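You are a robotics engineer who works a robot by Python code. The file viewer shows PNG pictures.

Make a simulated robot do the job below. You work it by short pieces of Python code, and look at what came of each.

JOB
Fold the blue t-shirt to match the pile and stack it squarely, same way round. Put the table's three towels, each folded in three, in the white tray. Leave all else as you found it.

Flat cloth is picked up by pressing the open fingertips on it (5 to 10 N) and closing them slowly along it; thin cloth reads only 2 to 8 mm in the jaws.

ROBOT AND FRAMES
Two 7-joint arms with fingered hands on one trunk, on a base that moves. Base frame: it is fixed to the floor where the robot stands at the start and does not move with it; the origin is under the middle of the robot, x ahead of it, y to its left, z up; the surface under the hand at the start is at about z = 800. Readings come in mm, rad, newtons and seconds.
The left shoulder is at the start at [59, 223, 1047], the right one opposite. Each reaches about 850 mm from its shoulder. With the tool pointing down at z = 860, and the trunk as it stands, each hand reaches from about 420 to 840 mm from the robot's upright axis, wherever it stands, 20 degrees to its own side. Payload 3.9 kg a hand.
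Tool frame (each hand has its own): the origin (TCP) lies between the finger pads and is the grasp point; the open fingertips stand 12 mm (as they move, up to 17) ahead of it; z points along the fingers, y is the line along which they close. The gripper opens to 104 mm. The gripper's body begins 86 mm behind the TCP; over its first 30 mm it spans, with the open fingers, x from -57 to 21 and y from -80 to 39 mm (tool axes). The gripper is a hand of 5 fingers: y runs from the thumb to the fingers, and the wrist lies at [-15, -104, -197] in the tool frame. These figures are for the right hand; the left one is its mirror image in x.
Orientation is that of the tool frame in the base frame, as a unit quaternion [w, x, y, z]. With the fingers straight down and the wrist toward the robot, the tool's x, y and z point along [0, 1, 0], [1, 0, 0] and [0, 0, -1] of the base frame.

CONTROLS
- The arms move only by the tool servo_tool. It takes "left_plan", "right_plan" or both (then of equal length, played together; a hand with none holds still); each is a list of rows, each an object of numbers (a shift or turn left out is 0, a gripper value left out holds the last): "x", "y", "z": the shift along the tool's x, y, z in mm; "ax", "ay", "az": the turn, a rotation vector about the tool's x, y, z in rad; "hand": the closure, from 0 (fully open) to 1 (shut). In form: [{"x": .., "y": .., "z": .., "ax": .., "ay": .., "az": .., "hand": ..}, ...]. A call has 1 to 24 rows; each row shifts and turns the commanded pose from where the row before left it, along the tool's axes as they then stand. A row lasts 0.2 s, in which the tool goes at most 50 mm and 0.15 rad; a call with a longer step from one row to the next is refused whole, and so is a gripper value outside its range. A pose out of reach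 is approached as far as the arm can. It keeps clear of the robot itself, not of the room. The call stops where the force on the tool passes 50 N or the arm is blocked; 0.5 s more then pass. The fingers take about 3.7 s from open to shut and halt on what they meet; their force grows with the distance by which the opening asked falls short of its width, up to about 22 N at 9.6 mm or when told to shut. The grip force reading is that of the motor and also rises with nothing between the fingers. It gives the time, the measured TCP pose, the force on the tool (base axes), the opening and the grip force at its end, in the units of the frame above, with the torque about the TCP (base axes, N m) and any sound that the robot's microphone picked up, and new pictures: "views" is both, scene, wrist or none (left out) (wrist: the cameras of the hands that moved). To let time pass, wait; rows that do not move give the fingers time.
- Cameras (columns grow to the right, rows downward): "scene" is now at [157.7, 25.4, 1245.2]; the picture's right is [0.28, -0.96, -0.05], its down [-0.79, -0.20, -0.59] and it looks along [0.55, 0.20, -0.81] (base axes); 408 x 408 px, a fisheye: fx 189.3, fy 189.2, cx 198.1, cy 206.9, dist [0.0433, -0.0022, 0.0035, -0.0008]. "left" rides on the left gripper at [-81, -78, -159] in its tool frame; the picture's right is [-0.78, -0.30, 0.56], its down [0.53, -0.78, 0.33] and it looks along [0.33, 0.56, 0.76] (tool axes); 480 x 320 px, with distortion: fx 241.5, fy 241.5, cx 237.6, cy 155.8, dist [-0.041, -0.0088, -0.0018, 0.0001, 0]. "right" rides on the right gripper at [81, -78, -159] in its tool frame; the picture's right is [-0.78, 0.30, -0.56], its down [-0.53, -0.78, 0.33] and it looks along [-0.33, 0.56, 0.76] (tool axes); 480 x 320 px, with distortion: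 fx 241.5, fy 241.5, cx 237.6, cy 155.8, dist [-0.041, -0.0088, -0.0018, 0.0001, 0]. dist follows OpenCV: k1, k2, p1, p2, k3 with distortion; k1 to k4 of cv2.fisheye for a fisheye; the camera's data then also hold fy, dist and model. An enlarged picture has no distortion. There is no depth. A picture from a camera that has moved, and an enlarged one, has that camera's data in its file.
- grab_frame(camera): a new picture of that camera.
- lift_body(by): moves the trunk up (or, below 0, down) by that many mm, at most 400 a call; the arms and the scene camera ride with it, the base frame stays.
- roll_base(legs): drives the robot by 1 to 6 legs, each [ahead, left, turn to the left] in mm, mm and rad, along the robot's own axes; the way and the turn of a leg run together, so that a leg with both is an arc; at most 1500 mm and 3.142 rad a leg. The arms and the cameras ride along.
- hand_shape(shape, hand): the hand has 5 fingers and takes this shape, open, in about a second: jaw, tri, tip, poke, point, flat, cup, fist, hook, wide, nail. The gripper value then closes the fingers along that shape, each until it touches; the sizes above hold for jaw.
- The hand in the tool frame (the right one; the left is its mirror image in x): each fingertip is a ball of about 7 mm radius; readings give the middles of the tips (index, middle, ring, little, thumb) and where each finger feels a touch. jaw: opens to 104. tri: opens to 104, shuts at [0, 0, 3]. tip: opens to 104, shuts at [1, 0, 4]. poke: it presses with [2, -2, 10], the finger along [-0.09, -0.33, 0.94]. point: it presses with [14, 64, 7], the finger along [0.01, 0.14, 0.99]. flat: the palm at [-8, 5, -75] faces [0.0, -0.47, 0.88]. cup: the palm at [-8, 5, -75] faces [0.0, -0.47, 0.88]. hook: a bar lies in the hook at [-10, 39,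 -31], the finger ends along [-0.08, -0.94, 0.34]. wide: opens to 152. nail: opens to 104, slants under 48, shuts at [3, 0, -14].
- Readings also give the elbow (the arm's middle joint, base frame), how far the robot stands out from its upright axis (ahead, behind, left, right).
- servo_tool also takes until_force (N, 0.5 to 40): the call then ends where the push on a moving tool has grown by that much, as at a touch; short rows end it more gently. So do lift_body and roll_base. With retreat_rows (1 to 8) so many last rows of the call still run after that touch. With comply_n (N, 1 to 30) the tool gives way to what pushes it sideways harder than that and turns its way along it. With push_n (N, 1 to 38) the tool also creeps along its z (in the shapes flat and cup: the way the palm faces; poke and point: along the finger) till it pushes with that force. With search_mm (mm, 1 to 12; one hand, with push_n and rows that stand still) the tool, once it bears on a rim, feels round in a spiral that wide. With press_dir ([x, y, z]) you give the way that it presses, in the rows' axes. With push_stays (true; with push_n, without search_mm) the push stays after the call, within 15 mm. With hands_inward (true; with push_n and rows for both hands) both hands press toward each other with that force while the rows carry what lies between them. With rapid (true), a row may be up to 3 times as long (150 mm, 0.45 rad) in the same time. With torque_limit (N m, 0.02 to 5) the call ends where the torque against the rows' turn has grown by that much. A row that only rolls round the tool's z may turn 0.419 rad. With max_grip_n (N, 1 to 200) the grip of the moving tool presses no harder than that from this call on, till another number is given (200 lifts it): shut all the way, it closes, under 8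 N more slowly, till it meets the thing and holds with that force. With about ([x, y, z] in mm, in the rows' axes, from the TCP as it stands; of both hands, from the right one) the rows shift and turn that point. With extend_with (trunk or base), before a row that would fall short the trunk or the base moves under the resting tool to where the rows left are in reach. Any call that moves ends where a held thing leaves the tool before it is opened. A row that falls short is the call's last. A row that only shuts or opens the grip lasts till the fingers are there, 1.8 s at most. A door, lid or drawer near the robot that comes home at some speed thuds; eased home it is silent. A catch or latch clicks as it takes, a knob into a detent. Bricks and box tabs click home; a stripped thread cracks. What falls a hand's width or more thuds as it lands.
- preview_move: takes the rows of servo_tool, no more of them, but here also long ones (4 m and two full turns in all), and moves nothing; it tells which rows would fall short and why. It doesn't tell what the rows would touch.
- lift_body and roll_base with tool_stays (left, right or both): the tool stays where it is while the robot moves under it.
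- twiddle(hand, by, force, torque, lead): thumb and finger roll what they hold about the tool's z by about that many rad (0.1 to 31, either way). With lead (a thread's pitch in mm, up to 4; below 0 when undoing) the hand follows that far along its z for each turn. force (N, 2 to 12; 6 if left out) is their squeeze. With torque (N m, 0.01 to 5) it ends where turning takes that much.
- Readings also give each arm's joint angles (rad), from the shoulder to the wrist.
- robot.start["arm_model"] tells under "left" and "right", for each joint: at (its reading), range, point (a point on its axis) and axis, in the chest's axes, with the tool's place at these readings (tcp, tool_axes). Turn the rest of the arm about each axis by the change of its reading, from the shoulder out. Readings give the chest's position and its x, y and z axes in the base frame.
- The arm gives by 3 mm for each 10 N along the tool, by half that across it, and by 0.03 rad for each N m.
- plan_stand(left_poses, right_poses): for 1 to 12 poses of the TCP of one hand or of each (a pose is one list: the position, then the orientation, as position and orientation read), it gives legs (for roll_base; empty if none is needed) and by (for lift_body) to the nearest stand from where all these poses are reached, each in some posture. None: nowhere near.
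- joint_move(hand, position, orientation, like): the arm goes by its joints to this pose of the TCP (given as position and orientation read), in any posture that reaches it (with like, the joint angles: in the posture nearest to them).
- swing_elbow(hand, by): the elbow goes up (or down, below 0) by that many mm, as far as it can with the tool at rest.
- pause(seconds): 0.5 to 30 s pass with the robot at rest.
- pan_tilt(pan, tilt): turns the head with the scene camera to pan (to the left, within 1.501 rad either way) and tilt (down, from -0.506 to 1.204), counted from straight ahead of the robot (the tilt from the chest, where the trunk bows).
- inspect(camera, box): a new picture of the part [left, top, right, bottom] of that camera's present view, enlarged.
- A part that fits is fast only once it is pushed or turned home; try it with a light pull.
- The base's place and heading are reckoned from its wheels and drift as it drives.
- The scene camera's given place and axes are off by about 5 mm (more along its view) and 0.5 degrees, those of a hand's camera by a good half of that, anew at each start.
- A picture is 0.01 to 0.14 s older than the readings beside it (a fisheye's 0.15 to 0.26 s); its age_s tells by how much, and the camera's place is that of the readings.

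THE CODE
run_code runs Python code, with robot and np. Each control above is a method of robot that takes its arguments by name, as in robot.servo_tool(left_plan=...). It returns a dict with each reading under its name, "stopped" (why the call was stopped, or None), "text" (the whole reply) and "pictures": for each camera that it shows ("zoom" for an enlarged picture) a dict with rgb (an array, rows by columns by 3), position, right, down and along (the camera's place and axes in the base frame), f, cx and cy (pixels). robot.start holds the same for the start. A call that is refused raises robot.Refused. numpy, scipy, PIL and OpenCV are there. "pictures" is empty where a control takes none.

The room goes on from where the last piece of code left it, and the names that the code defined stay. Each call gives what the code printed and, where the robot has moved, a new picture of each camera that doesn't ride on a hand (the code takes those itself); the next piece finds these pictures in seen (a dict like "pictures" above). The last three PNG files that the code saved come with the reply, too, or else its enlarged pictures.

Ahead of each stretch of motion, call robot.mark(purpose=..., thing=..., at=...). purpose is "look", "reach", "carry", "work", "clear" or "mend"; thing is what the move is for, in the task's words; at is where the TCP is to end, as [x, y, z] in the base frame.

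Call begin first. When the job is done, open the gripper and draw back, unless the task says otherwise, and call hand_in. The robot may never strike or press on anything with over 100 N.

Request:
begin()

```text
The code runs in /workdir/runs/start0.
clock: 0.0
left_position: [469.6, 387.6, 989.1]
left_orientation: [0.0, 0.708, 0.706, -0.001]
left_wrist_force: [0.0, 0.0, 0.0]
left_ft_torque: [0.0, 0.0, 0.0]
left_finger_gap: 103.7
left_finger_force: 0.1
left_shape: jaw
left_fingertips: [[-6.2, 58.0, 3.4], [10.9, 58.7, 3.4], [27.8, 60.0, -0.7], [42.6, 56.3, -18.6], [0.4, -58.9, 1.4]]
left_joint angles: [1.147, 1.232, -0.346, 1.981, 1.276, -1.696, 0.503]
left_elbow: [165.0, 530.0, 998.0]
right_position: [552.1, -66.2, 961.4]
right_orientation: [0.0, 0.706, 0.708, -0.001]
right_wrist_force: [0.0, 0.0, 0.0]
right_ft_torque: [0.0, 0.0, 0.0]
right_finger_gap: 103.7
right_finger_force: 0.0
right_shape: jaw
right_fingertips: [[6.0, 58.0, 3.3], [-11.4, 59.4, 4.7], [-28.7, 59.3, -0.4], [-42.7, 56.5, -19.0], [0.1, -59.1, 2.1]]
right_joint angles: [1.684, 0.443, -1.134, 1.787, -2.173, 1.765, -2.004]
right_elbow: [363.0, -347.0, 1038.0]
trunk travel left (down, up): [-172.0, 219.0]
robot x, y, heading: [-1.9, 1.9, -0.0]
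stands out: [630.0, 420.0, 610.0, 420.0]
chest position: [21.6, 1.5, 1053.6]
chest axes: [[0.9849, -0.0003, -0.1729], [0.0001, 1.0, -0.0014], [0.1729, 0.0014, 0.9849]]
head pan, tilt: [0.284, 0.777]
at 0 s; pictures: scene
```

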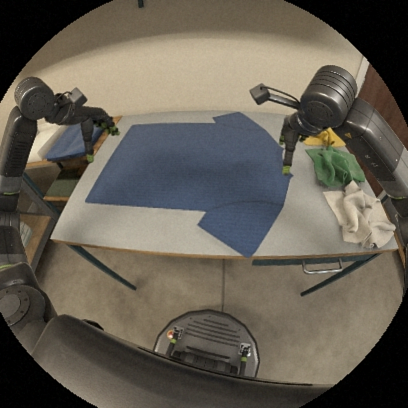

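```python
import numpy as np, cv2, os
from PIL import Image
print(robot.start.keys())
print({k:(v if k!='rgb' else v.shape) for k,v in robot.start['pictures']['scene'].items()})
print(robot.start['arm_model'])
r=robot.grab_frame(camera='scene')
print(r['text'])
im=r['pictures']['scene']['rgb']
Image.fromarray(im).resize((1224,1224),Image.LANCZOS).save('s0.png')
a=robot.grab_frame(camera='left');b=robot.grab_frame(camera='right')
Image.fromarray(a['pictures']['left']['rgb']).resize((960,640),Image.LANCZOS).save('l0.png')
Image.fromarray(b['pictures']['right']['rgb']).resize((960,640),Image.LANCZOS).save('r0.png')
```

```text
dict_keys(['stopped', 'text', 'clock', 'left_position', 'left_orientation', 'left_wrist_force', 'left_ft_torque', 'left_finger_gap', 'left_finger_force', 'left_shape', 'left_fingertips', 'left_joint angles', 'left_elbow', 'right_position', 'right_orientation', 'right_wrist_force', 'right_ft_torque', 'right_finger_gap', 'right_finger_force', 'right_shape', 'right_fingertips', 'right_joint angles', 'right_elbow', 'trunk travel left (down, up)', 'robot x, y, heading', 'stands out', 'chest position', 'chest axes', 'head pan, tilt', 'pictures', 'arm_model'])
{'position': array([ 157.7,   25.4, 1245.2]), 'right': array([ 0.2762, -0.9599, -0.0471]), 'down': array([-0.7856, -0.1972, -0.5864]), 'along': array([ 0.5537,  0.199 , -0.8086]), 'f': 189.3, 'cx': 198.1, 'cy': 206.9, 'fy': 189.2, 'dist': array([ 0.0433, -0.0022,  0.0035, -0.0008]), 'model': 'fisheye', 'age_s': 0.176, 'rgb': (408, 408, 3)}
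{'left': {'at': [1.14755, 1.23168, -0.34645, 1.98025, 1.27636, -1.69716, 0.50335], 'range': [[-1.15192, 2.96706], [-0.40143, 2.56563], [-2.56563, 2.56563], [0.03491, 2.51327], [-2.86234, 2.86234], [-2.00713, 2.00713], [-3.00197, 3.00197]], 'point': [[37.9, 152.1, 0.6], [37.9, 221.6, 0.7], [67.7, 314.3, -12.6], [150.8, 528.3, -28.9], [210.1, 498.3, 44.1], [313.0, 399.6, 192.4], [353.2, 399.6, 154.8]], 'axis': [[0.0002, -1.0, -0.0014], [0.409, -0.0012, 0.9125], [-0.3033, -0.9433, 0.1347], [0.6706, -0.3118, -0.6731], [-0.5002, 0.4799, -0.7207], [-0.3295, -0.8752, -0.3541], [-0.7313, -0.0006, 0.6821]], 'slides': [False, False, False, False, False, False, False], 'tcp': [450.1, 384.8, 16.2], 'tool_axes': [[0.0006, 1.0, 0.0016], [0.9848, -0.0009, 0.1736], [0.1736, 0.0015, -0.9848]]}, 'right': {'at': [1.68407, 0.44401, -1.13394, 1.78652, -2.17328, 1.76453, -2.00294], 'range': [[-1.15192, 2.96706], [-0.40143, 2.56563], [-2.56563, 2.56563], [0.03491, 2.51327], [-2.86234, 2.86234], [-2.00713, 2.00713], [-3.00197, 3.00197]], 'point': [[38.0, -155.0, 0.2], [38.0, -224.5, 0.1], [126.1, -266.7, 10.2], [338.6, -348.9, 43.2], [371.0, -267.6, 89.1], [399.3, -84.4, 178.2], [439.5, -84.3, 140.7]], 'axis': [[0.0002, -1.0, -0.0014], [0.115, 0.0014, -0.9934], [0.8972, -0.4294, 0.1032], [-0.2846, -0.3834, 0.8786], [0.1379, 0.8906, 0.4333], [-0.6203, 0.4187, -0.6632], [0.7311, 0.0025, -0.6823]], 'slides': [False, False, False, False, False, False, False], 'tcp': [536.3, -68.9, 2.1], 'tool_axes': [[-0.0019, 1.0, 0.0016], [0.9849, 0.0016, 0.1733], [0.1733, 0.0019, -0.9849]]}}
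taken
at 0 s; pictures: s0.png, l0.png, r0.png
```

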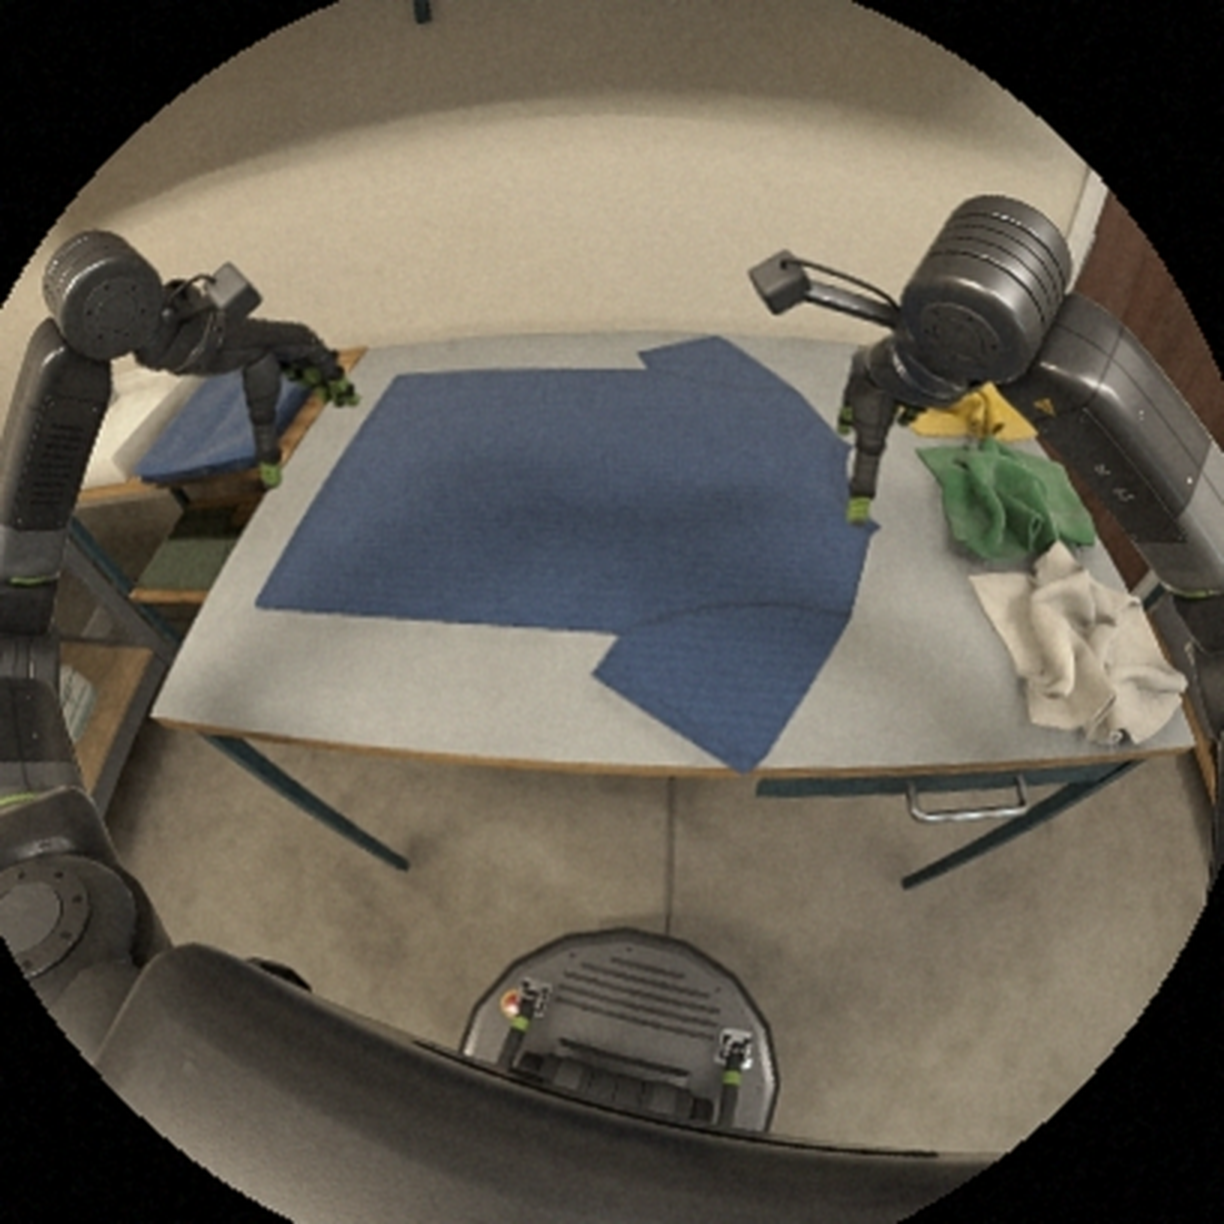

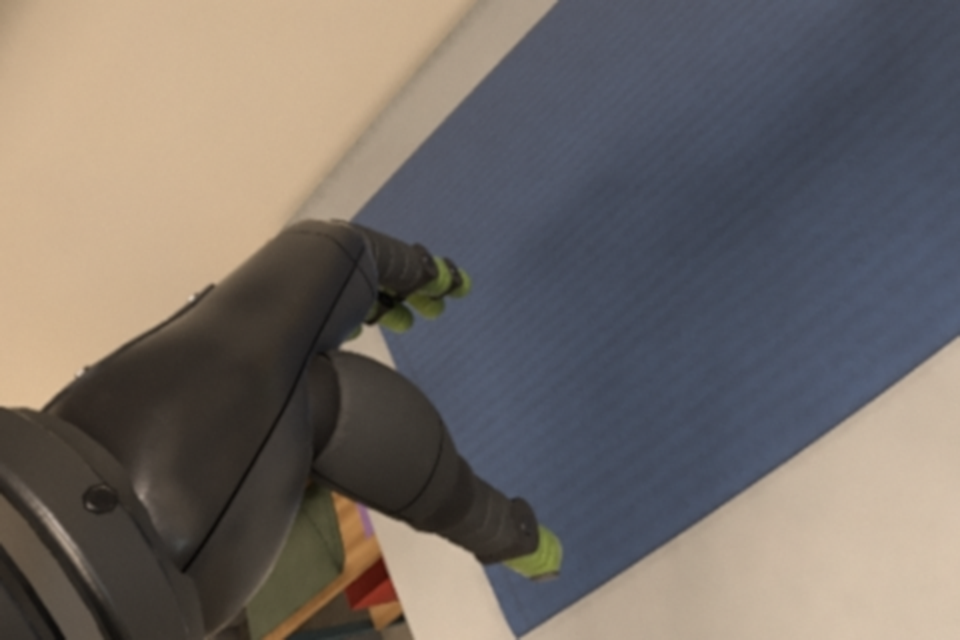

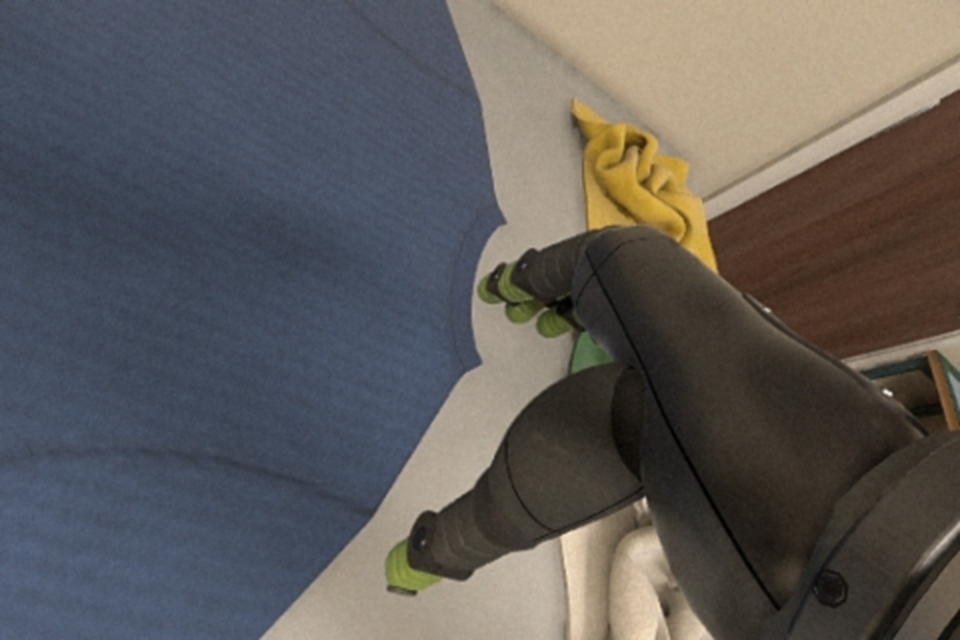

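```python
def ray(P,u,v):
    pts=np.array([[[u,v]]],float)
    K=np.array([[P['f'],0,P['cx']],[0,P.get('fy',P['f']),P['cy']],[0,0,1]])
    d=P.get('dist')
    if d is None: x,y=(u-P['cx'])/P['f'],(v-P['cy'])/P['f']; c=np.array([x,y,1.])
    elif P.get('model')=='fisheye':
        xd,yd=(u-P['cx'])/P['f'],(v-P['cy'])/P['fy']; td=np.hypot(xd,yd); t=td
        for _ in range(20):
            t-= (t*(1+d[0]*t**2+d[1]*t**4+d[2]*t**6+d[3]*t**8)-td)/(1+3*d[0]*t**2+5*d[1]*t**4+7*d[2]*t**6+9*d[3]*t**8)
        c=np.array([xd/max(td,1e-9)*np.sin(t),yd/max(td,1e-9)*np.sin(t),np.cos(t)])
    else:
        x,y=cv2.undistortPoints(pts,K,np.array(d,float))[0,0]; c=np.array([x,y,1.])
    w=c[0]*np.array(P['right'])+c[1]*np.array(P['down'])+c[2]*np.array(P['along'])
    return w/np.linalg.norm(w)
def onz(P,u,v,z=800):
    w=ray(P,u,v);o=np.array(P['position']);return o+w*(z-o[2])/w[2]
def proj(P,X):
    X=np.asarray(X,float)-np.array(P['position'])
    x=X@np.array(P['right']);y=X@np.array(P['down']);z=X@np.array(P['along'])
    d=P.get('dist');fy=P.get('fy',P['f'])
    if P.get('model')=='fisheye':
        r=np.hypot(x,y);t=np.arctan2(r,z);td=t*(1+d[0]*t**2+d[1]*t**4+d[2]*t**6+d[3]*t**8)
        u=P['cx']+P['f']*td*x/np.maximum(r,1e-9);v=P['cy']+fy*td*y/np.maximum(r,1e-9)
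        bad=t>1.5
    else:
        bad=z<1;z=np.where(bad,1,z);x=x/z;y=y/z;r2=x*x+y*y
        if d is not None:
            bad=bad|(r2>2.5)
            k=1+d[0]*r2+d[1]*r2**2+d[4]*r2**3
            x,y=x*k+2*d[2]*x*y+d[3]*(r2+2*x*x),y*k+d[2]*(r2+2*y*y)+2*d[3]*x*y
        u=P['cx']+P['f']*x;v=P['cy']+fy*y
    return np.where(bad,-1,u),np.where(bad,-1,v)
def ortho(P,xr,yr,z=800,s=1.0,grid=100,name=None):
    # image: up=+x, left=+y ; s px per mm
    xs=np.arange(xr[1],xr[0],-1/s);ys=np.arange(yr[1],yr[0],-1/s)
    Y,X=np.meshgrid(ys,xs)
    u,v=proj(P,np.stack([X,Y,np.full_like(X,z)],-1))
    o=cv2.remap(np.ascontiguousarray(P['rgb']),u.astype(np.float32),v.astype(np.float32),cv2.INTER_CUBIC)
    if grid: o=drawgrid(o,xr,yr,s,grid)
    if name: Image.fromarray(o).save(name)
    return o
def drawgrid(o,xr,yr,s,grid):
    o=o.copy();g=o.copy()
    for x in range(int(np.ceil(xr[0]/grid))*grid,int(xr[1])+1,grid):
        r=int(round((xr[1]-x)*s));cv2.line(g,(0,r),(o.shape[1],r),(255,255,255),1)
    for y in range(int(np.ceil(yr[0]/grid))*grid,int(yr[1])+1,grid):
        c=int(round((yr[1]-y)*s));cv2.line(g,(c,0),(c,o.shape[0]),(255,255,255),1)
    o=cv2.addWeighted(o,0.75,g,0.25,0)
    for x in range(int(np.ceil(xr[0]/grid))*grid,int(xr[1])+1,grid):
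        r=int(round((xr[1]-x)*s));cv2.putText(o,str(x),(2,r-2),0,0.4,(255,0,0),1)
    for y in range(int(np.ceil(yr[0]/grid))*grid,int(yr[1])+1,grid):
        c=int(round((yr[1]-y)*s));cv2.putText(o,str(y),(c+2,12),0,0.4,(255,0,0),1)
    return o
S0=r['pictures']['scene']
ortho(S0,(100,1200),(-700,1300),800,0.7,name='o0.png')
z=robot.inspect(camera='scene',box=[0,90,140,230]);print(z['text']);Z=z['pictures']['zoom'];print(Z['rgb'].shape,{k:v for k,v in Z.items() if k!='rgb'})
Image.fromarray(Z['rgb']).save('z1.png')
z=robot.inspect(camera='scene',box=[280,110,408,260]);Z2=z['pictures']['zoom']
Image.fromarray(Z2['rgb']).save('z2.png')
```

```text
0.93 times; it has an f, cx and cy of its own
(408, 408, 3) {'position': array([ 157.7,   25.4, 1245.2]), 'right': array([ 0.2762, -0.9599, -0.0471]), 'down': array([-0.7856, -0.1972, -0.5864]), 'along': array([ 0.5537,  0.199 , -0.8086]), 'f': 175.3, 'cx': 375.6, 'cy': 375.6, 'age_s': 0.176}
at 0 s; pictures: o0.png, z1.png, z2.png
```

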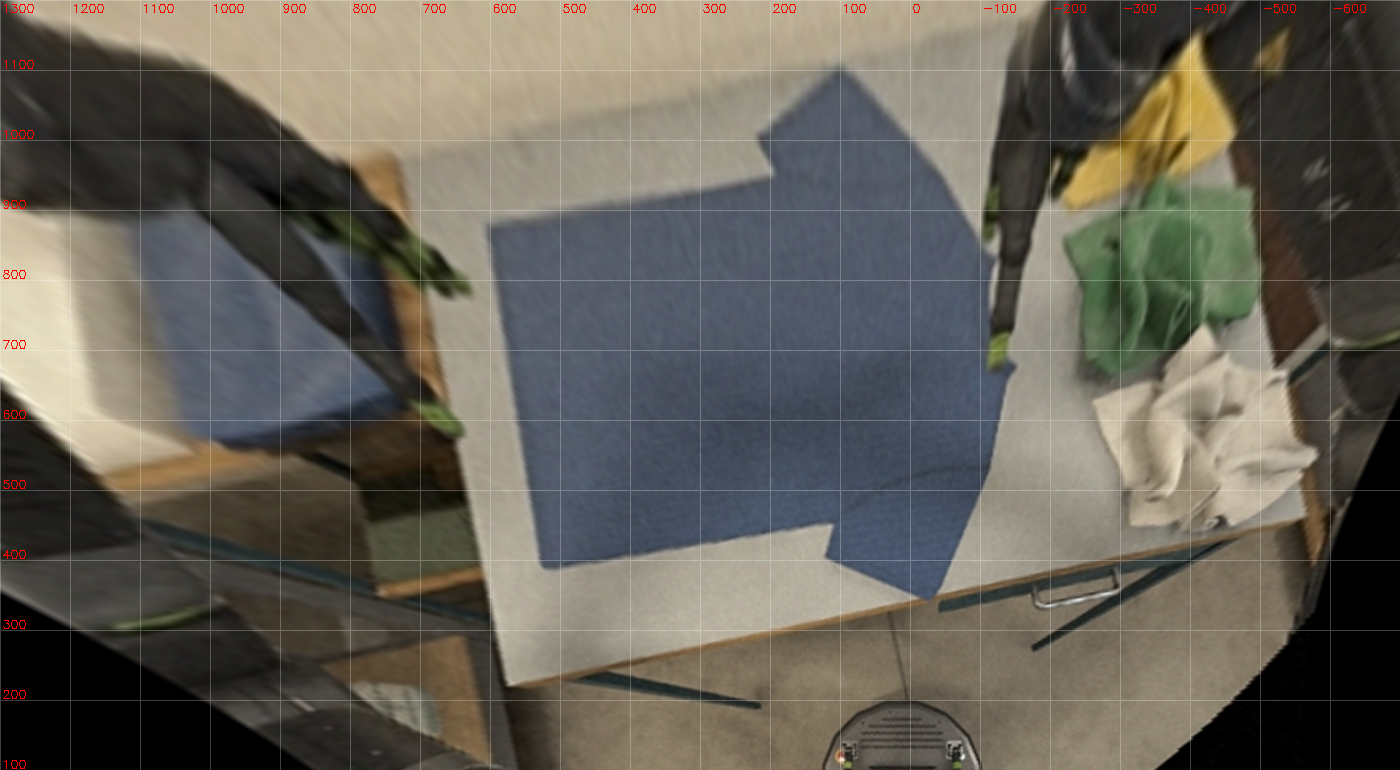

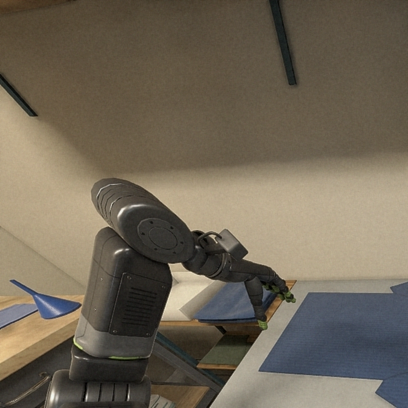

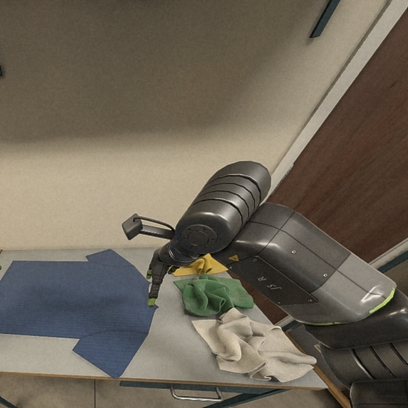

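```python
def zoom(cam,box,name=None,sc=2):
    z=robot.inspect(camera=cam,box=[int(b) for b in box]);Z=z['pictures']['zoom']
    if name:
        im=Image.fromarray(Z['rgb']);im.resize((int(im.width*sc),int(im.height*sc)),Image.LANCZOS).save(name)
    return Z
Z=zoom('scene',[50,105,125,180],'z1.png');print(Z['f'],Z['cx'],Z['cy'],Z['along'])
Z=zoom('scene',[20,140,100,220],'z2.png')
Z=zoom('scene',[290,115,400,255],'z3.png')
```

```text
611.2 656.0 475.4 [ 0.5537  0.199  -0.8086]
at 0 s; pictures: z1.png, z2.png, z3.png
```

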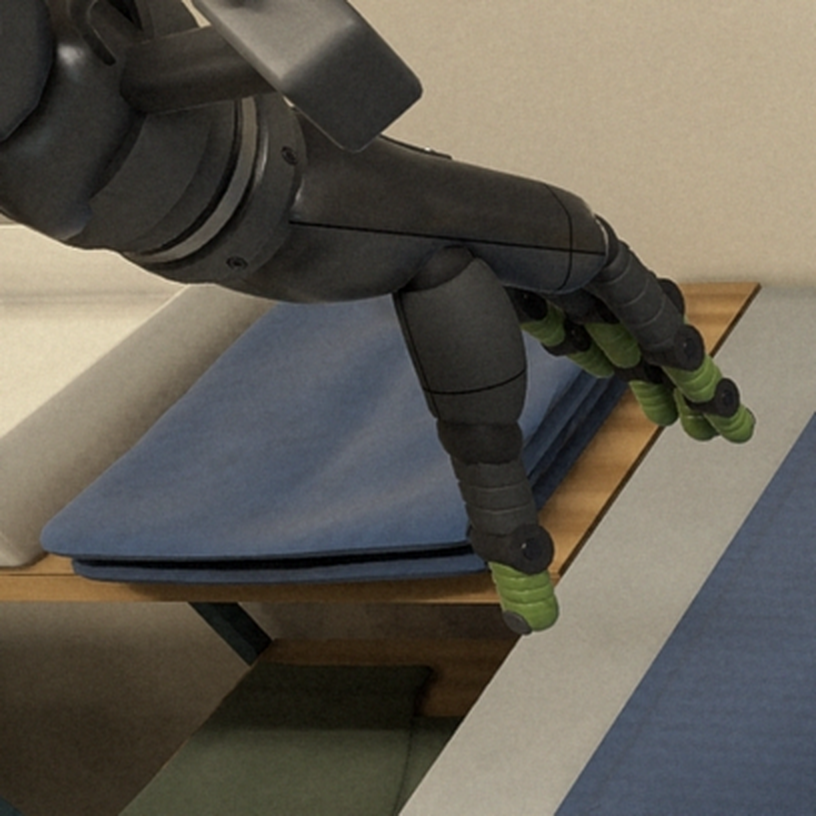

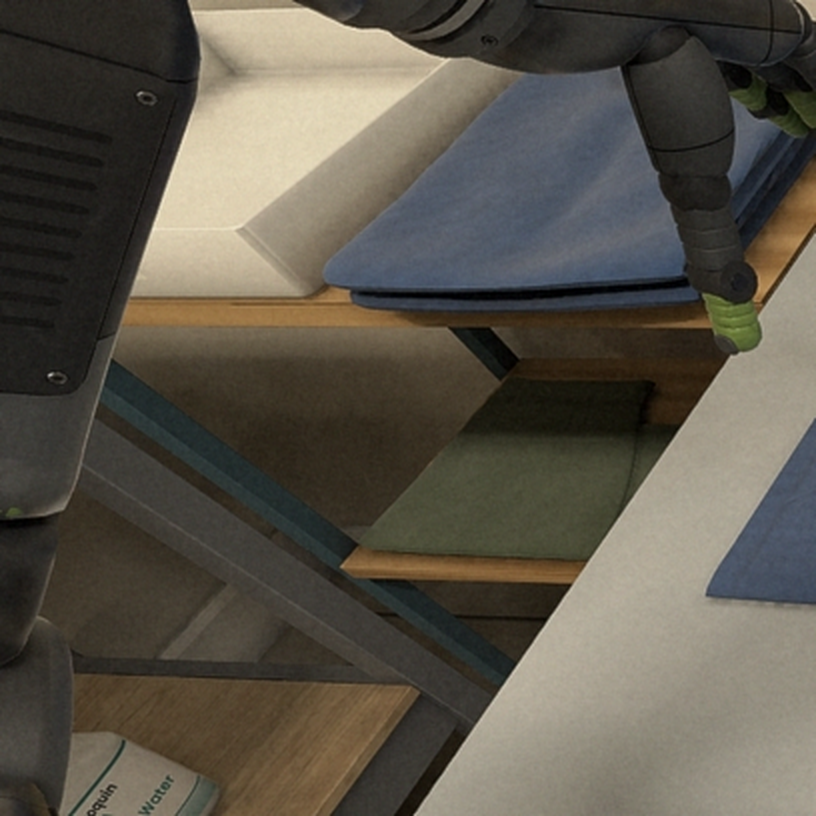

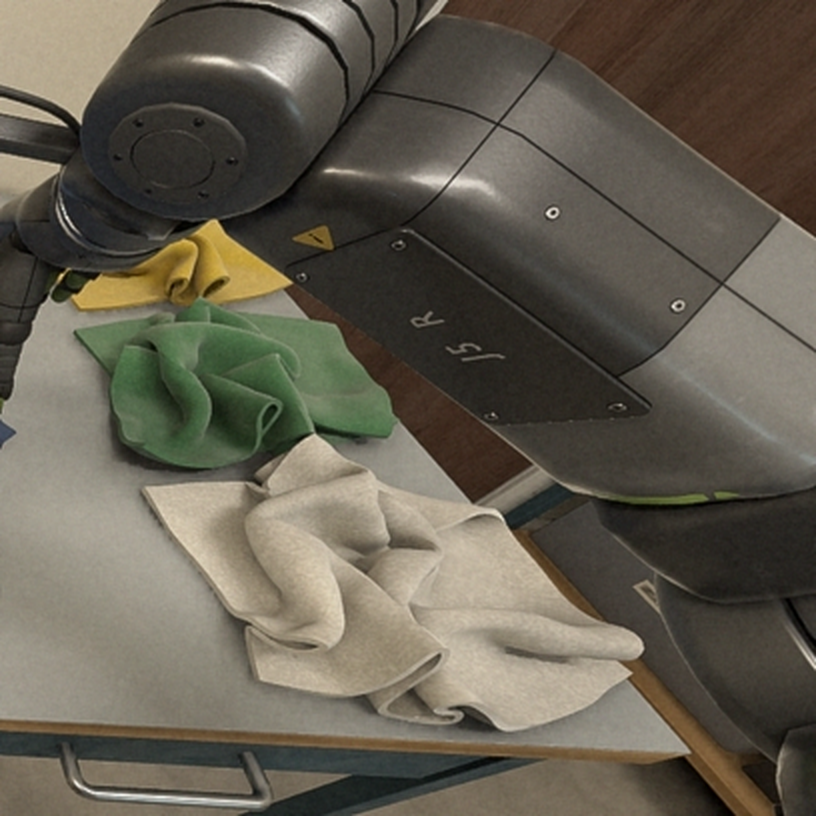

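```python
robot.mark(purpose='look',thing='pile and white tray',at=[469.6,387.6,989.1])
r=robot.pan_tilt(pan=1.15,tilt=0.6);print(r['text'])
S1=r['pictures']['scene'];print({k:v for k,v in S1.items() if k!='rgb'})
Image.fromarray(S1['rgb']).resize((1224,1224),Image.LANCZOS).save('s1.png')
```

```text
clock: 1.6
left_position: [469.2, 387.6, 989.1]
left_orientation: [0.0, 0.708, 0.706, -0.001]
left_wrist_force: [0.1, -0.1, -0.1]
left_ft_torque: [0.02, 0.01, 0.02]
left_finger_gap: 103.7
left_finger_force: 0.1
left_shape: jaw
left_fingertips: [[-6.2, 58.0, 3.4], [10.9, 58.7, 3.4], [27.8, 60.0, -0.7], [42.6, 56.3, -18.6], [0.4, -58.9, 1.4]]
left_joint angles: [1.147, 1.232, -0.346, 1.981, 1.278, -1.698, 0.503]
left_elbow: [165.0, 530.0, 998.0]
right_position: [552.4, -66.4, 961.3]
right_orientation: [0.0, 0.706, 0.708, -0.001]
right_wrist_force: [0.1, -0.2, -0.1]
right_ft_torque: [0.02, 0.0, 0.02]
right_finger_gap: 103.7
right_finger_force: 0.0
right_shape: jaw
right_fingertips: [[6.0, 58.0, 3.3], [-11.4, 59.4, 4.7], [-28.7, 59.3, -0.4], [-42.7, 56.5, -19.0], [0.1, -59.1, 2.1]]
right_joint angles: [1.684, 0.443, -1.134, 1.784, -2.173, 1.765, -2.005]
right_elbow: [363.0, -347.0, 1038.0]
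trunk travel left (down, up): [-172.0, 219.0]
robot x, y, heading: [-1.9, 1.9, -0.0]
stands out: [630.0, 420.0, 610.0, 420.0]
chest position: [21.6, 1.5, 1053.5]
chest axes: [[0.985, -0.0003, -0.1728], [0.0001, 1.0, -0.0015], [0.1728, 0.0014, 0.9849]]
head pan, tilt: [1.148, 0.599]
{'position': array([ 117.6,   85.2, 1268. ]), 'right': array([ 0.8985, -0.4099, -0.1571]), 'down': array([-0.3703, -0.5155, -0.7728]), 'along': array([ 0.2358,  0.7525, -0.6149]), 'f': 189.3, 'cx': 198.1, 'cy': 206.9, 'fy': 189.2, 'dist': array([ 0.0433, -0.0022,  0.0035, -0.0008]), 'model': 'fisheye', 'age_s': 0.183}
at 2 s; pictures: scene, s1.png
```

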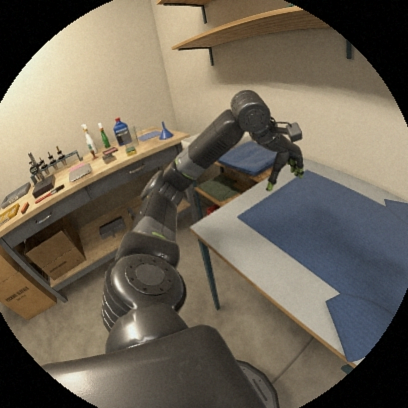

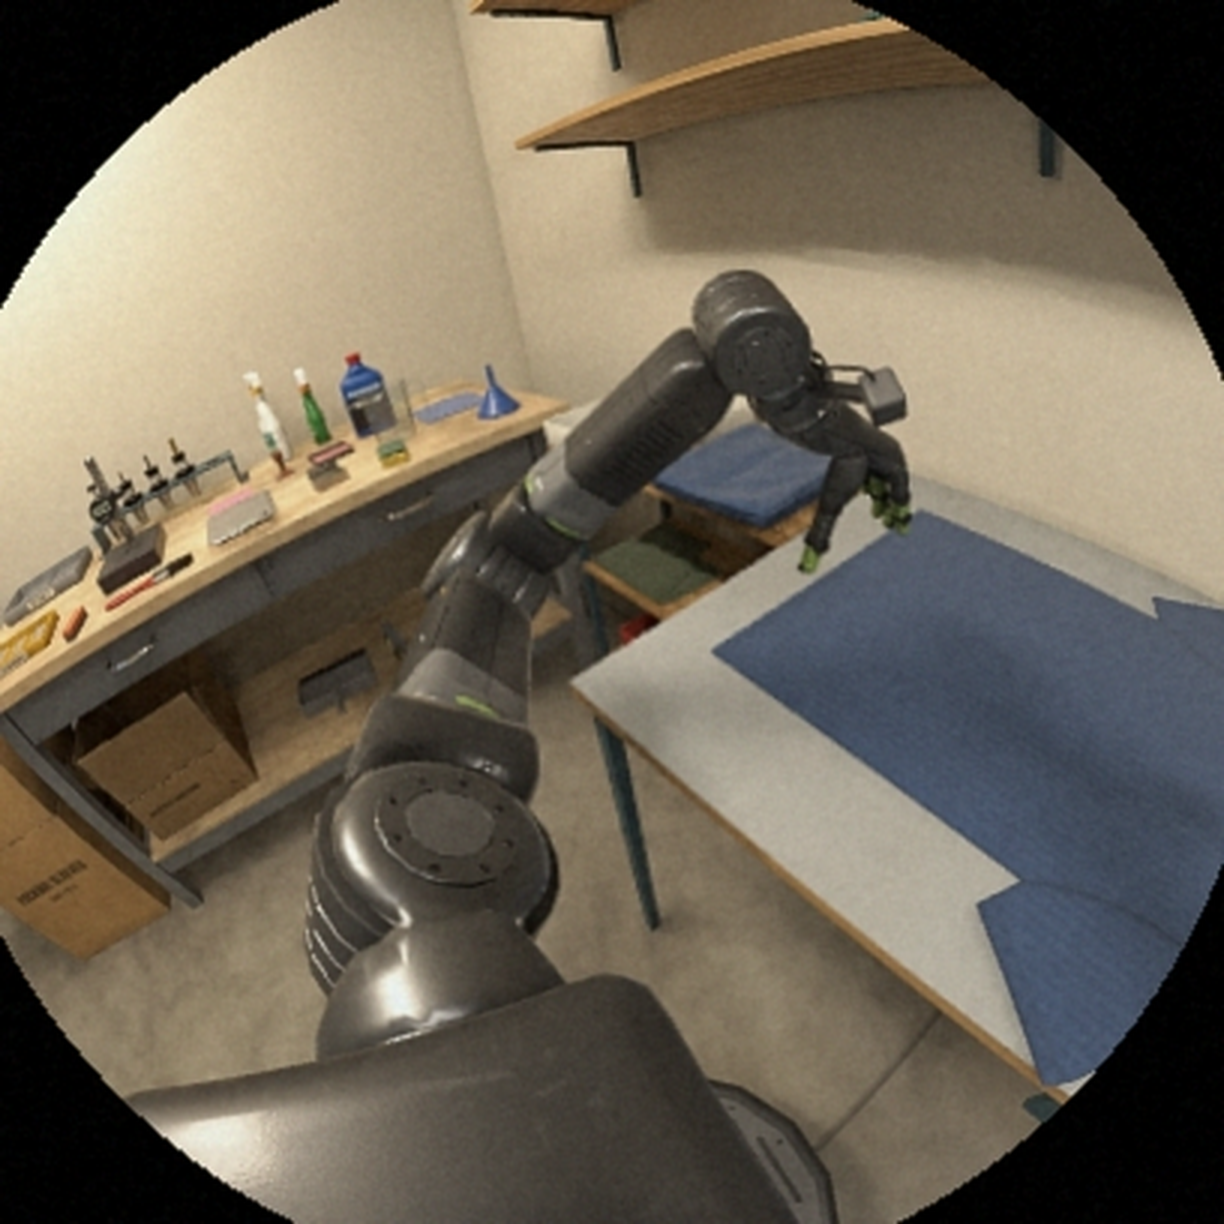

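```python
Za=zoom('scene',[208,122,288,202],'z1.png')
Zb=zoom('scene',[160,105,230,175],'z2.png')
a=ortho(S1,(-900,1200),(-300,2000),0,0.3,grid=200);b=ortho(S1,(-900,1200),(-300,2000),900,0.3,grid=200)
Image.fromarray(np.hstack([a,b])).save('o1.png')
```

```text
at 2 s; pictures: z1.png, z2.png, o1.png
```

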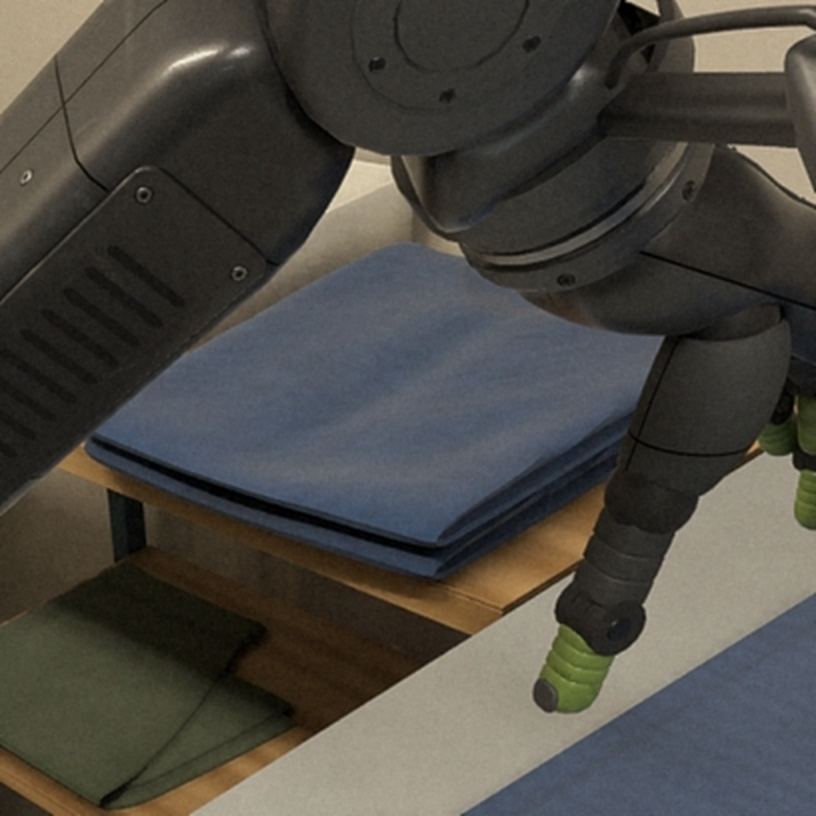

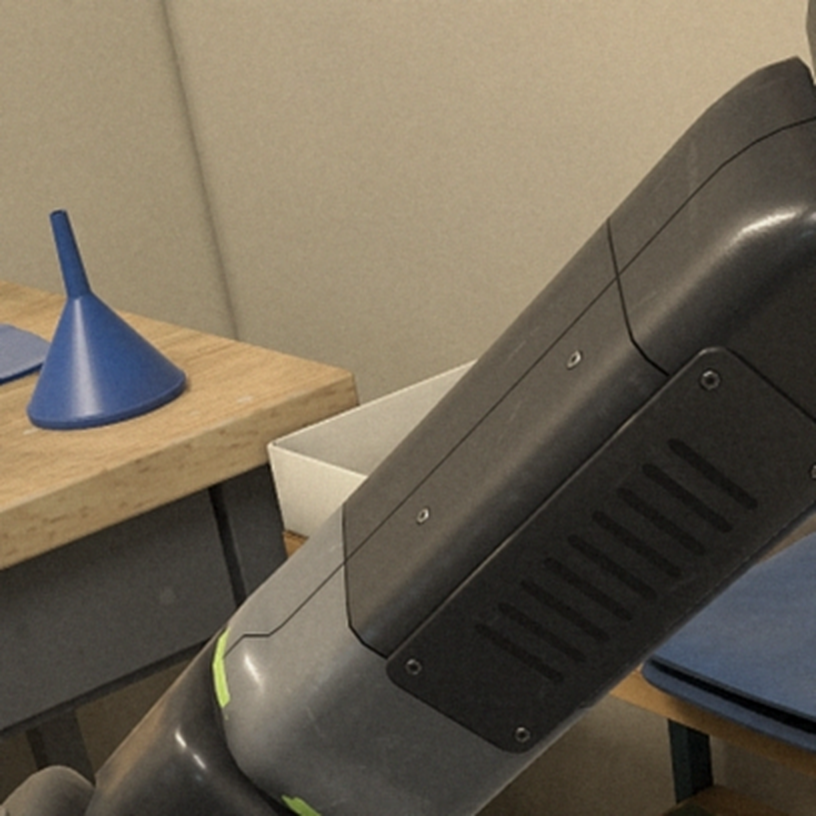

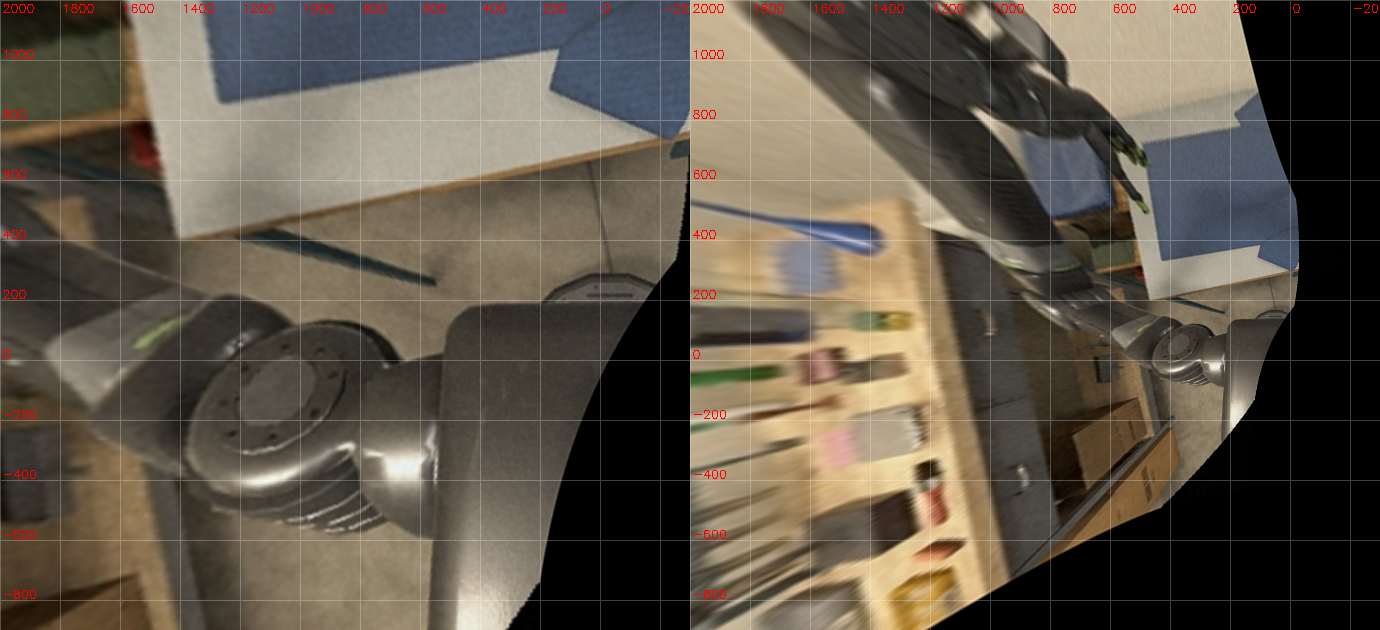

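```python
Zc=zoom('scene',[214,148,254,188],'z1.png');print(Zc['f'])
Zd=zoom('scene',[244,144,284,184],'z2.png')
Ze=zoom('scene',[236,130,280,174],'z3.png')
```

```text
1522.0
at 2 s; pictures: z1.png, z2.png, z3.png
```

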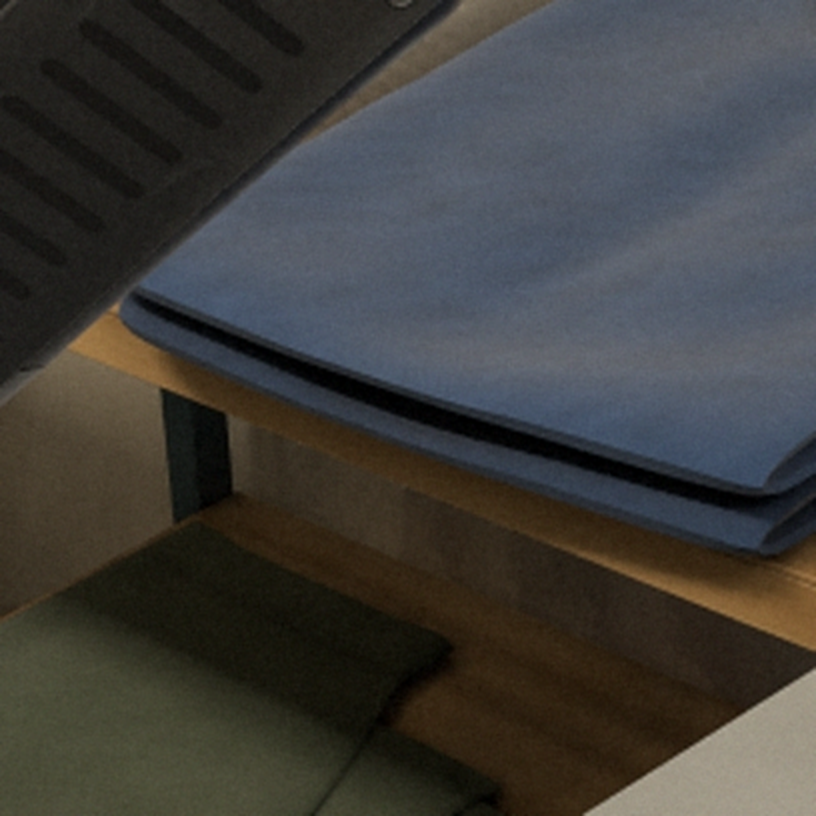

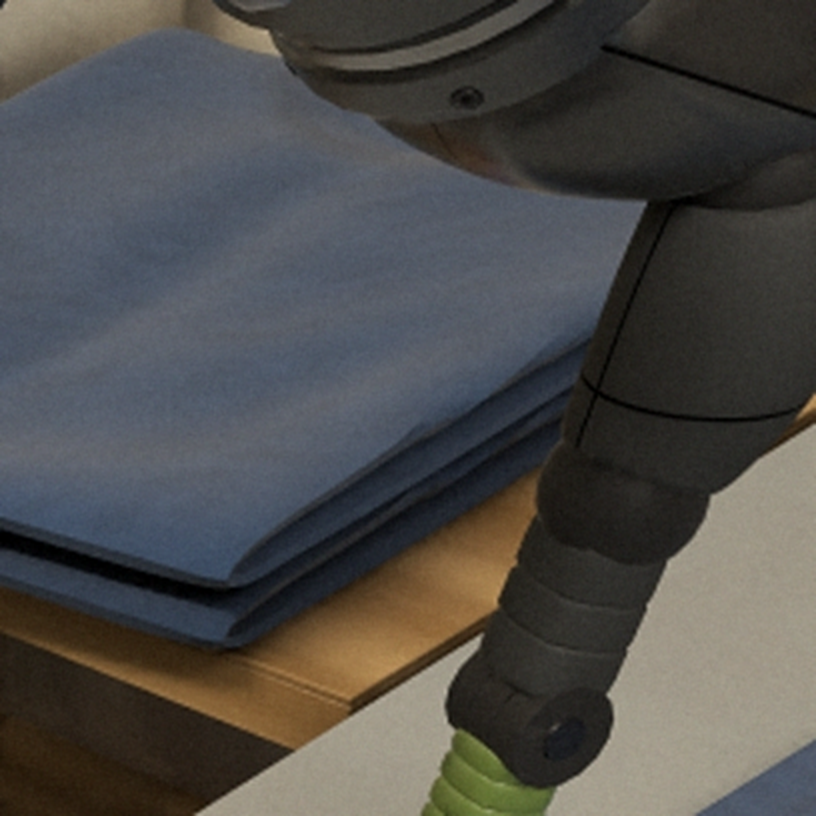

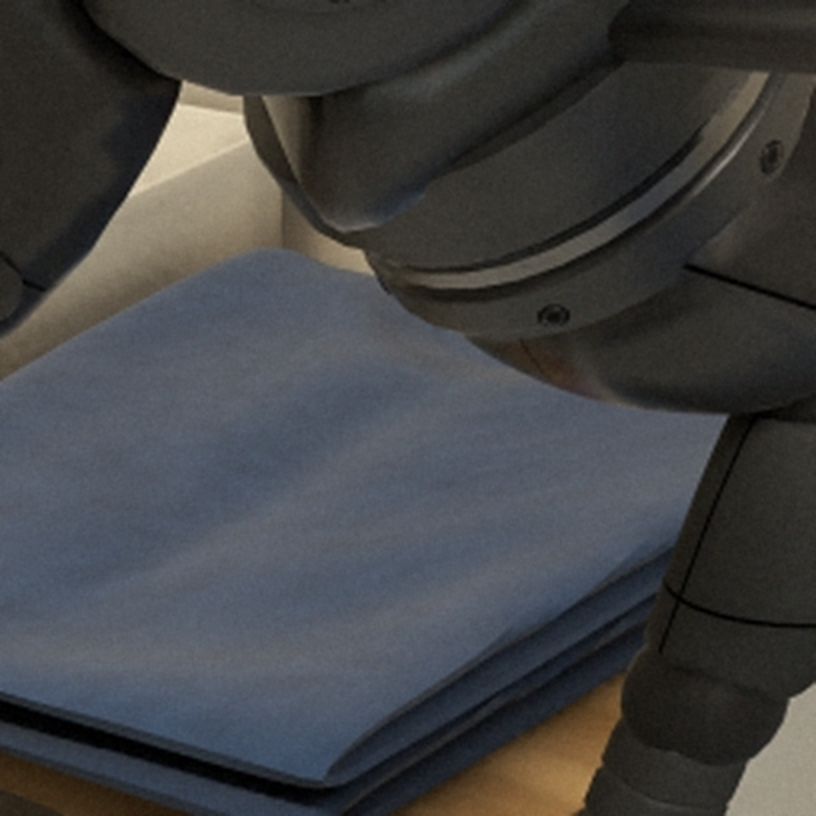

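```python
from scipy.spatial.transform import Rotation as Rot
def q2R(q): return Rot.from_quat([q[1],q[2],q[3],q[0]]).as_matrix()
def R2q(R):
    q=Rot.from_matrix(R).as_quat();return [float(q[3]),float(q[0]),float(q[1]),float(q[2])]
def Rz(a): return Rot.from_rotvec([0,0,a]).as_matrix()
def Rx(a): return Rot.from_rotvec([a,0,0]).as_matrix()
def Ry(a): return Rot.from_rotvec([0,a,0]).as_matrix()
RD=np.array([[0,1,0],[1,0,0],[0,0,-1]],float).T
TH=np.radians(11.9)
def T2B(p): return Rz(TH)@np.array(p,float)
def B2T(p): return Rz(-TH)@np.array(p,float)
def pose(pT,yaw=0,R=None):
    R=Rz(TH+yaw)@RD if R is None else Rz(TH)@R
    return [float(v) for v in T2B(pT)]+R2q(R)
for name,L,Rr in [('near',[pose([500,410,810]),pose([700,410,810])],[pose([400,-130,810]),pose([830,-130,810])]),
                  ('far',[pose([965,390,810]),pose([780,390,810])],[pose([1070,-110,810]),pose([650,-110,810])]),
                  ('far2',[pose([965,390,810]),pose([780,390,810])],[pose([970,-150,810]),pose([750,-150,810])]),
                  ]:
    r=robot.plan_stand(left_poses=L,right_poses=Rr);print(name,r['text'])
```

```text
near legs: [[300.0, 150.0, 0.0]]
by: 200.0
far legs: None
by: None
far2 legs: [[225.0, 225.0, 0.0]]
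by: 0.0
at 2 s; pictures: scene
```

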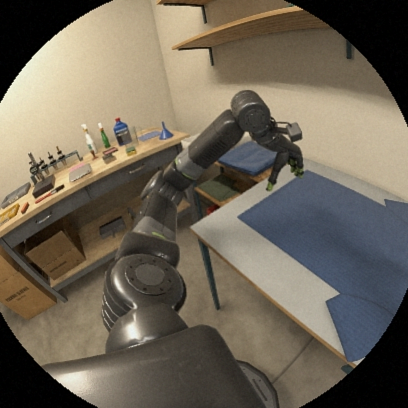

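```python
from scipy.optimize import least_squares
AM=robot.start['arm_model']
ARM={h:dict(at=np.array(AM[h]['at']),rng=np.array(AM[h]['range']),pt=np.array(AM[h]['point']),ax=np.array([np.array(a)/np.linalg.norm(a) for a in AM[h]['axis']]),tcp=np.array(AM[h]['tcp']),R=np.array(AM[h]['tool_axes']).T) for h in('left','right')}
def rod(a,t):
    K=np.array([[0,-a[2],a[1]],[a[2],0,-a[0]],[-a[1],a[0],0]]);return np.eye(3)+np.sin(t)*K+(1-np.cos(t))*K@K
def fk(h,q,full=False):
    A=ARM[h];R=np.eye(3);t=np.zeros(3);pts=[];axs=[]
    for i in range(7):
        pts.append(R@A['pt'][i]+t);axs.append(R@A['ax'][i])
        Ri=rod(A['ax'][i],q[i]-A['at'][i]);ti=A['pt'][i]-Ri@A['pt'][i]
        t=R@ti+t;R=R@Ri
    p=R@A['tcp']+t;Rt=R@A['R']
    return (p,Rt,np.array(pts),np.array(axs)) if full else (p,Rt)
def ik(h,p,R,q0,it=80,margin=0.03):
    A=ARM[h];q=np.array(q0,float);lo=A['rng'][:,0]+margin;hi=A['rng'][:,1]-margin
    for k in range(it):
        pp,RR,pts,axs=fk(h,q,True)
        e=np.r_[(p-pp)/300,Rot.from_matrix(R@RR.T).as_rotvec()]
        if np.linalg.norm(e)<1e-3:break
        J=np.vstack([np.cross(axs,pp-pts).T/300,axs.T])
        w=np.ones(7)
        for _ in range(3):
            Jw=J*w;dq=w*(Jw.T@np.linalg.solve(Jw@Jw.T+1e-3*np.eye(6),e))
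            bad=((q>=hi)&(dq>0))|((q<=lo)&(dq<0))
            if not bad.any():break
            w[bad]=0
        dq*=min(1,0.3/max(np.abs(dq).max(),1e-9));q=np.clip(q+dq,lo,hi)
    return q,np.linalg.norm(p-pp),np.linalg.norm(e[3:])
st=robot.start
Cp=np.array(st['chest position']);CR=np.array(st['chest axes']).T
for h in ARM:
    p,R=fk(h,st[h+'_joint angles']);print(CR@p+Cp,st[h+'_position'])
def reachmap(h,R,z,Cp,CR,xs=range(250,1001,50),ys=range(600,-601,-100)):
    print('     '+' '.join('%4d'%y for y in ys))
    for x in list(xs)[::-1]:
        row=[]
        for y in ys:
            q,e,er=ik(h,CR.T@(np.array([x,y,z])-Cp),CR.T@R,st[h+'_joint angles'],60)
            row.append('   o' if e<2 and er<0.02 else '   .')
        print('%4d'%x,' '.join(row))
reachmap('left',RD,808,Cp,CR)
reachmap('left',RD,808,Cp+[0,0,150],CR)
```

```text
[467.82519402 386.11561247 991.28916481] [469.6, 387.6, 989.1]
[549.78505128 -67.09145269 962.94900411] [552.1, -66.2, 961.4]
      600  500  400  300  200  100    0 -100 -200 -300 -400 -500 -600
1000    .    .    .    .    .    .    .    .    .    .    .    .    .
 950    .    .    .    .    .    .    .    .    .    .    .    .    .
 900    .    .    .    .    .    .    .    .    .    .    .    .    .
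 850    .    .    .    .    .    .    .    .    .    .    .    .    .
 800    .    .    .    .    .    .    .    .    .    .    .    .    .
 750    .    .    o    o    o    o    o    .    .    .    .    .    .
 700    .    o    o    o    o    o    o    o    .    .    .    .    .
 650    o    o    o    o    o    o    o    o    .    .    .    .    .
 600    o    o    o    o    o    o    o    o    o    .    .    .    .
 550    o    o    o    o    o    o    o    o    o    .    .    .    .
 500    o    o    o    o    o    o    o    o    o    .    .    .    .
 450    o    o    o    o    o    o    o    o    o    .    .    .    .
 400    o    o    o    o    o    o    o    o    o    .    .    .    .
 350    o    o    o    .    .    .    o    o    o    .    .    .    .
 300    o    o    .    .    .    .    o    o    .    .    .    .    .
 250    o    o    .    .    .    .    .    o    .    .    .    .    .
      600  500  400  300  200  100    0 -100 -200 -300 -400 -500 -600
1000    .    .    .    .    .    .    .    .    .    .    .    .    .
 950    .    .    .    .    .    .    .    .    .    .    .    .    .
 900    .    .    .    .    .    .    .    .    .    .    .    .    .
 850    .    .    .    .    .    .    .    .    .    .    .    .    .
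 800    .    .    .    .    .    .    .    .    .    .    .    .    .
 750    .    .    .    o    o    o    .    .    .    .    .    .    .
 700    .    .    o    o    o    o    o    .    .    .    .    .    .
 650    .    o    o    o    o    o    o    o    .    .    .    .    .
 600    o    o    o    o    o    o    o    o    .    .    .    .    .
 550    o    o    o    o    o    o    o    o    o    .    .    .    .
 500    o    o    o    o    o    o    o    o    o    .    .    .    .
 450    o    o    o    o    o    o    o    o    o    .    .    .    .
 400    o    o    o    o    o    o    o    o    o    .    .    .    .
 350    o    o    o    o    o    o    o    o    o    .    .    .    .
 300    o    o    o    o    .    o    o    o    o    .    .    .    .
 250    o    o    o    .    .    .    o    o    o    .    .    .    .
at 2 s; pictures: none, as the robot has not moved
```

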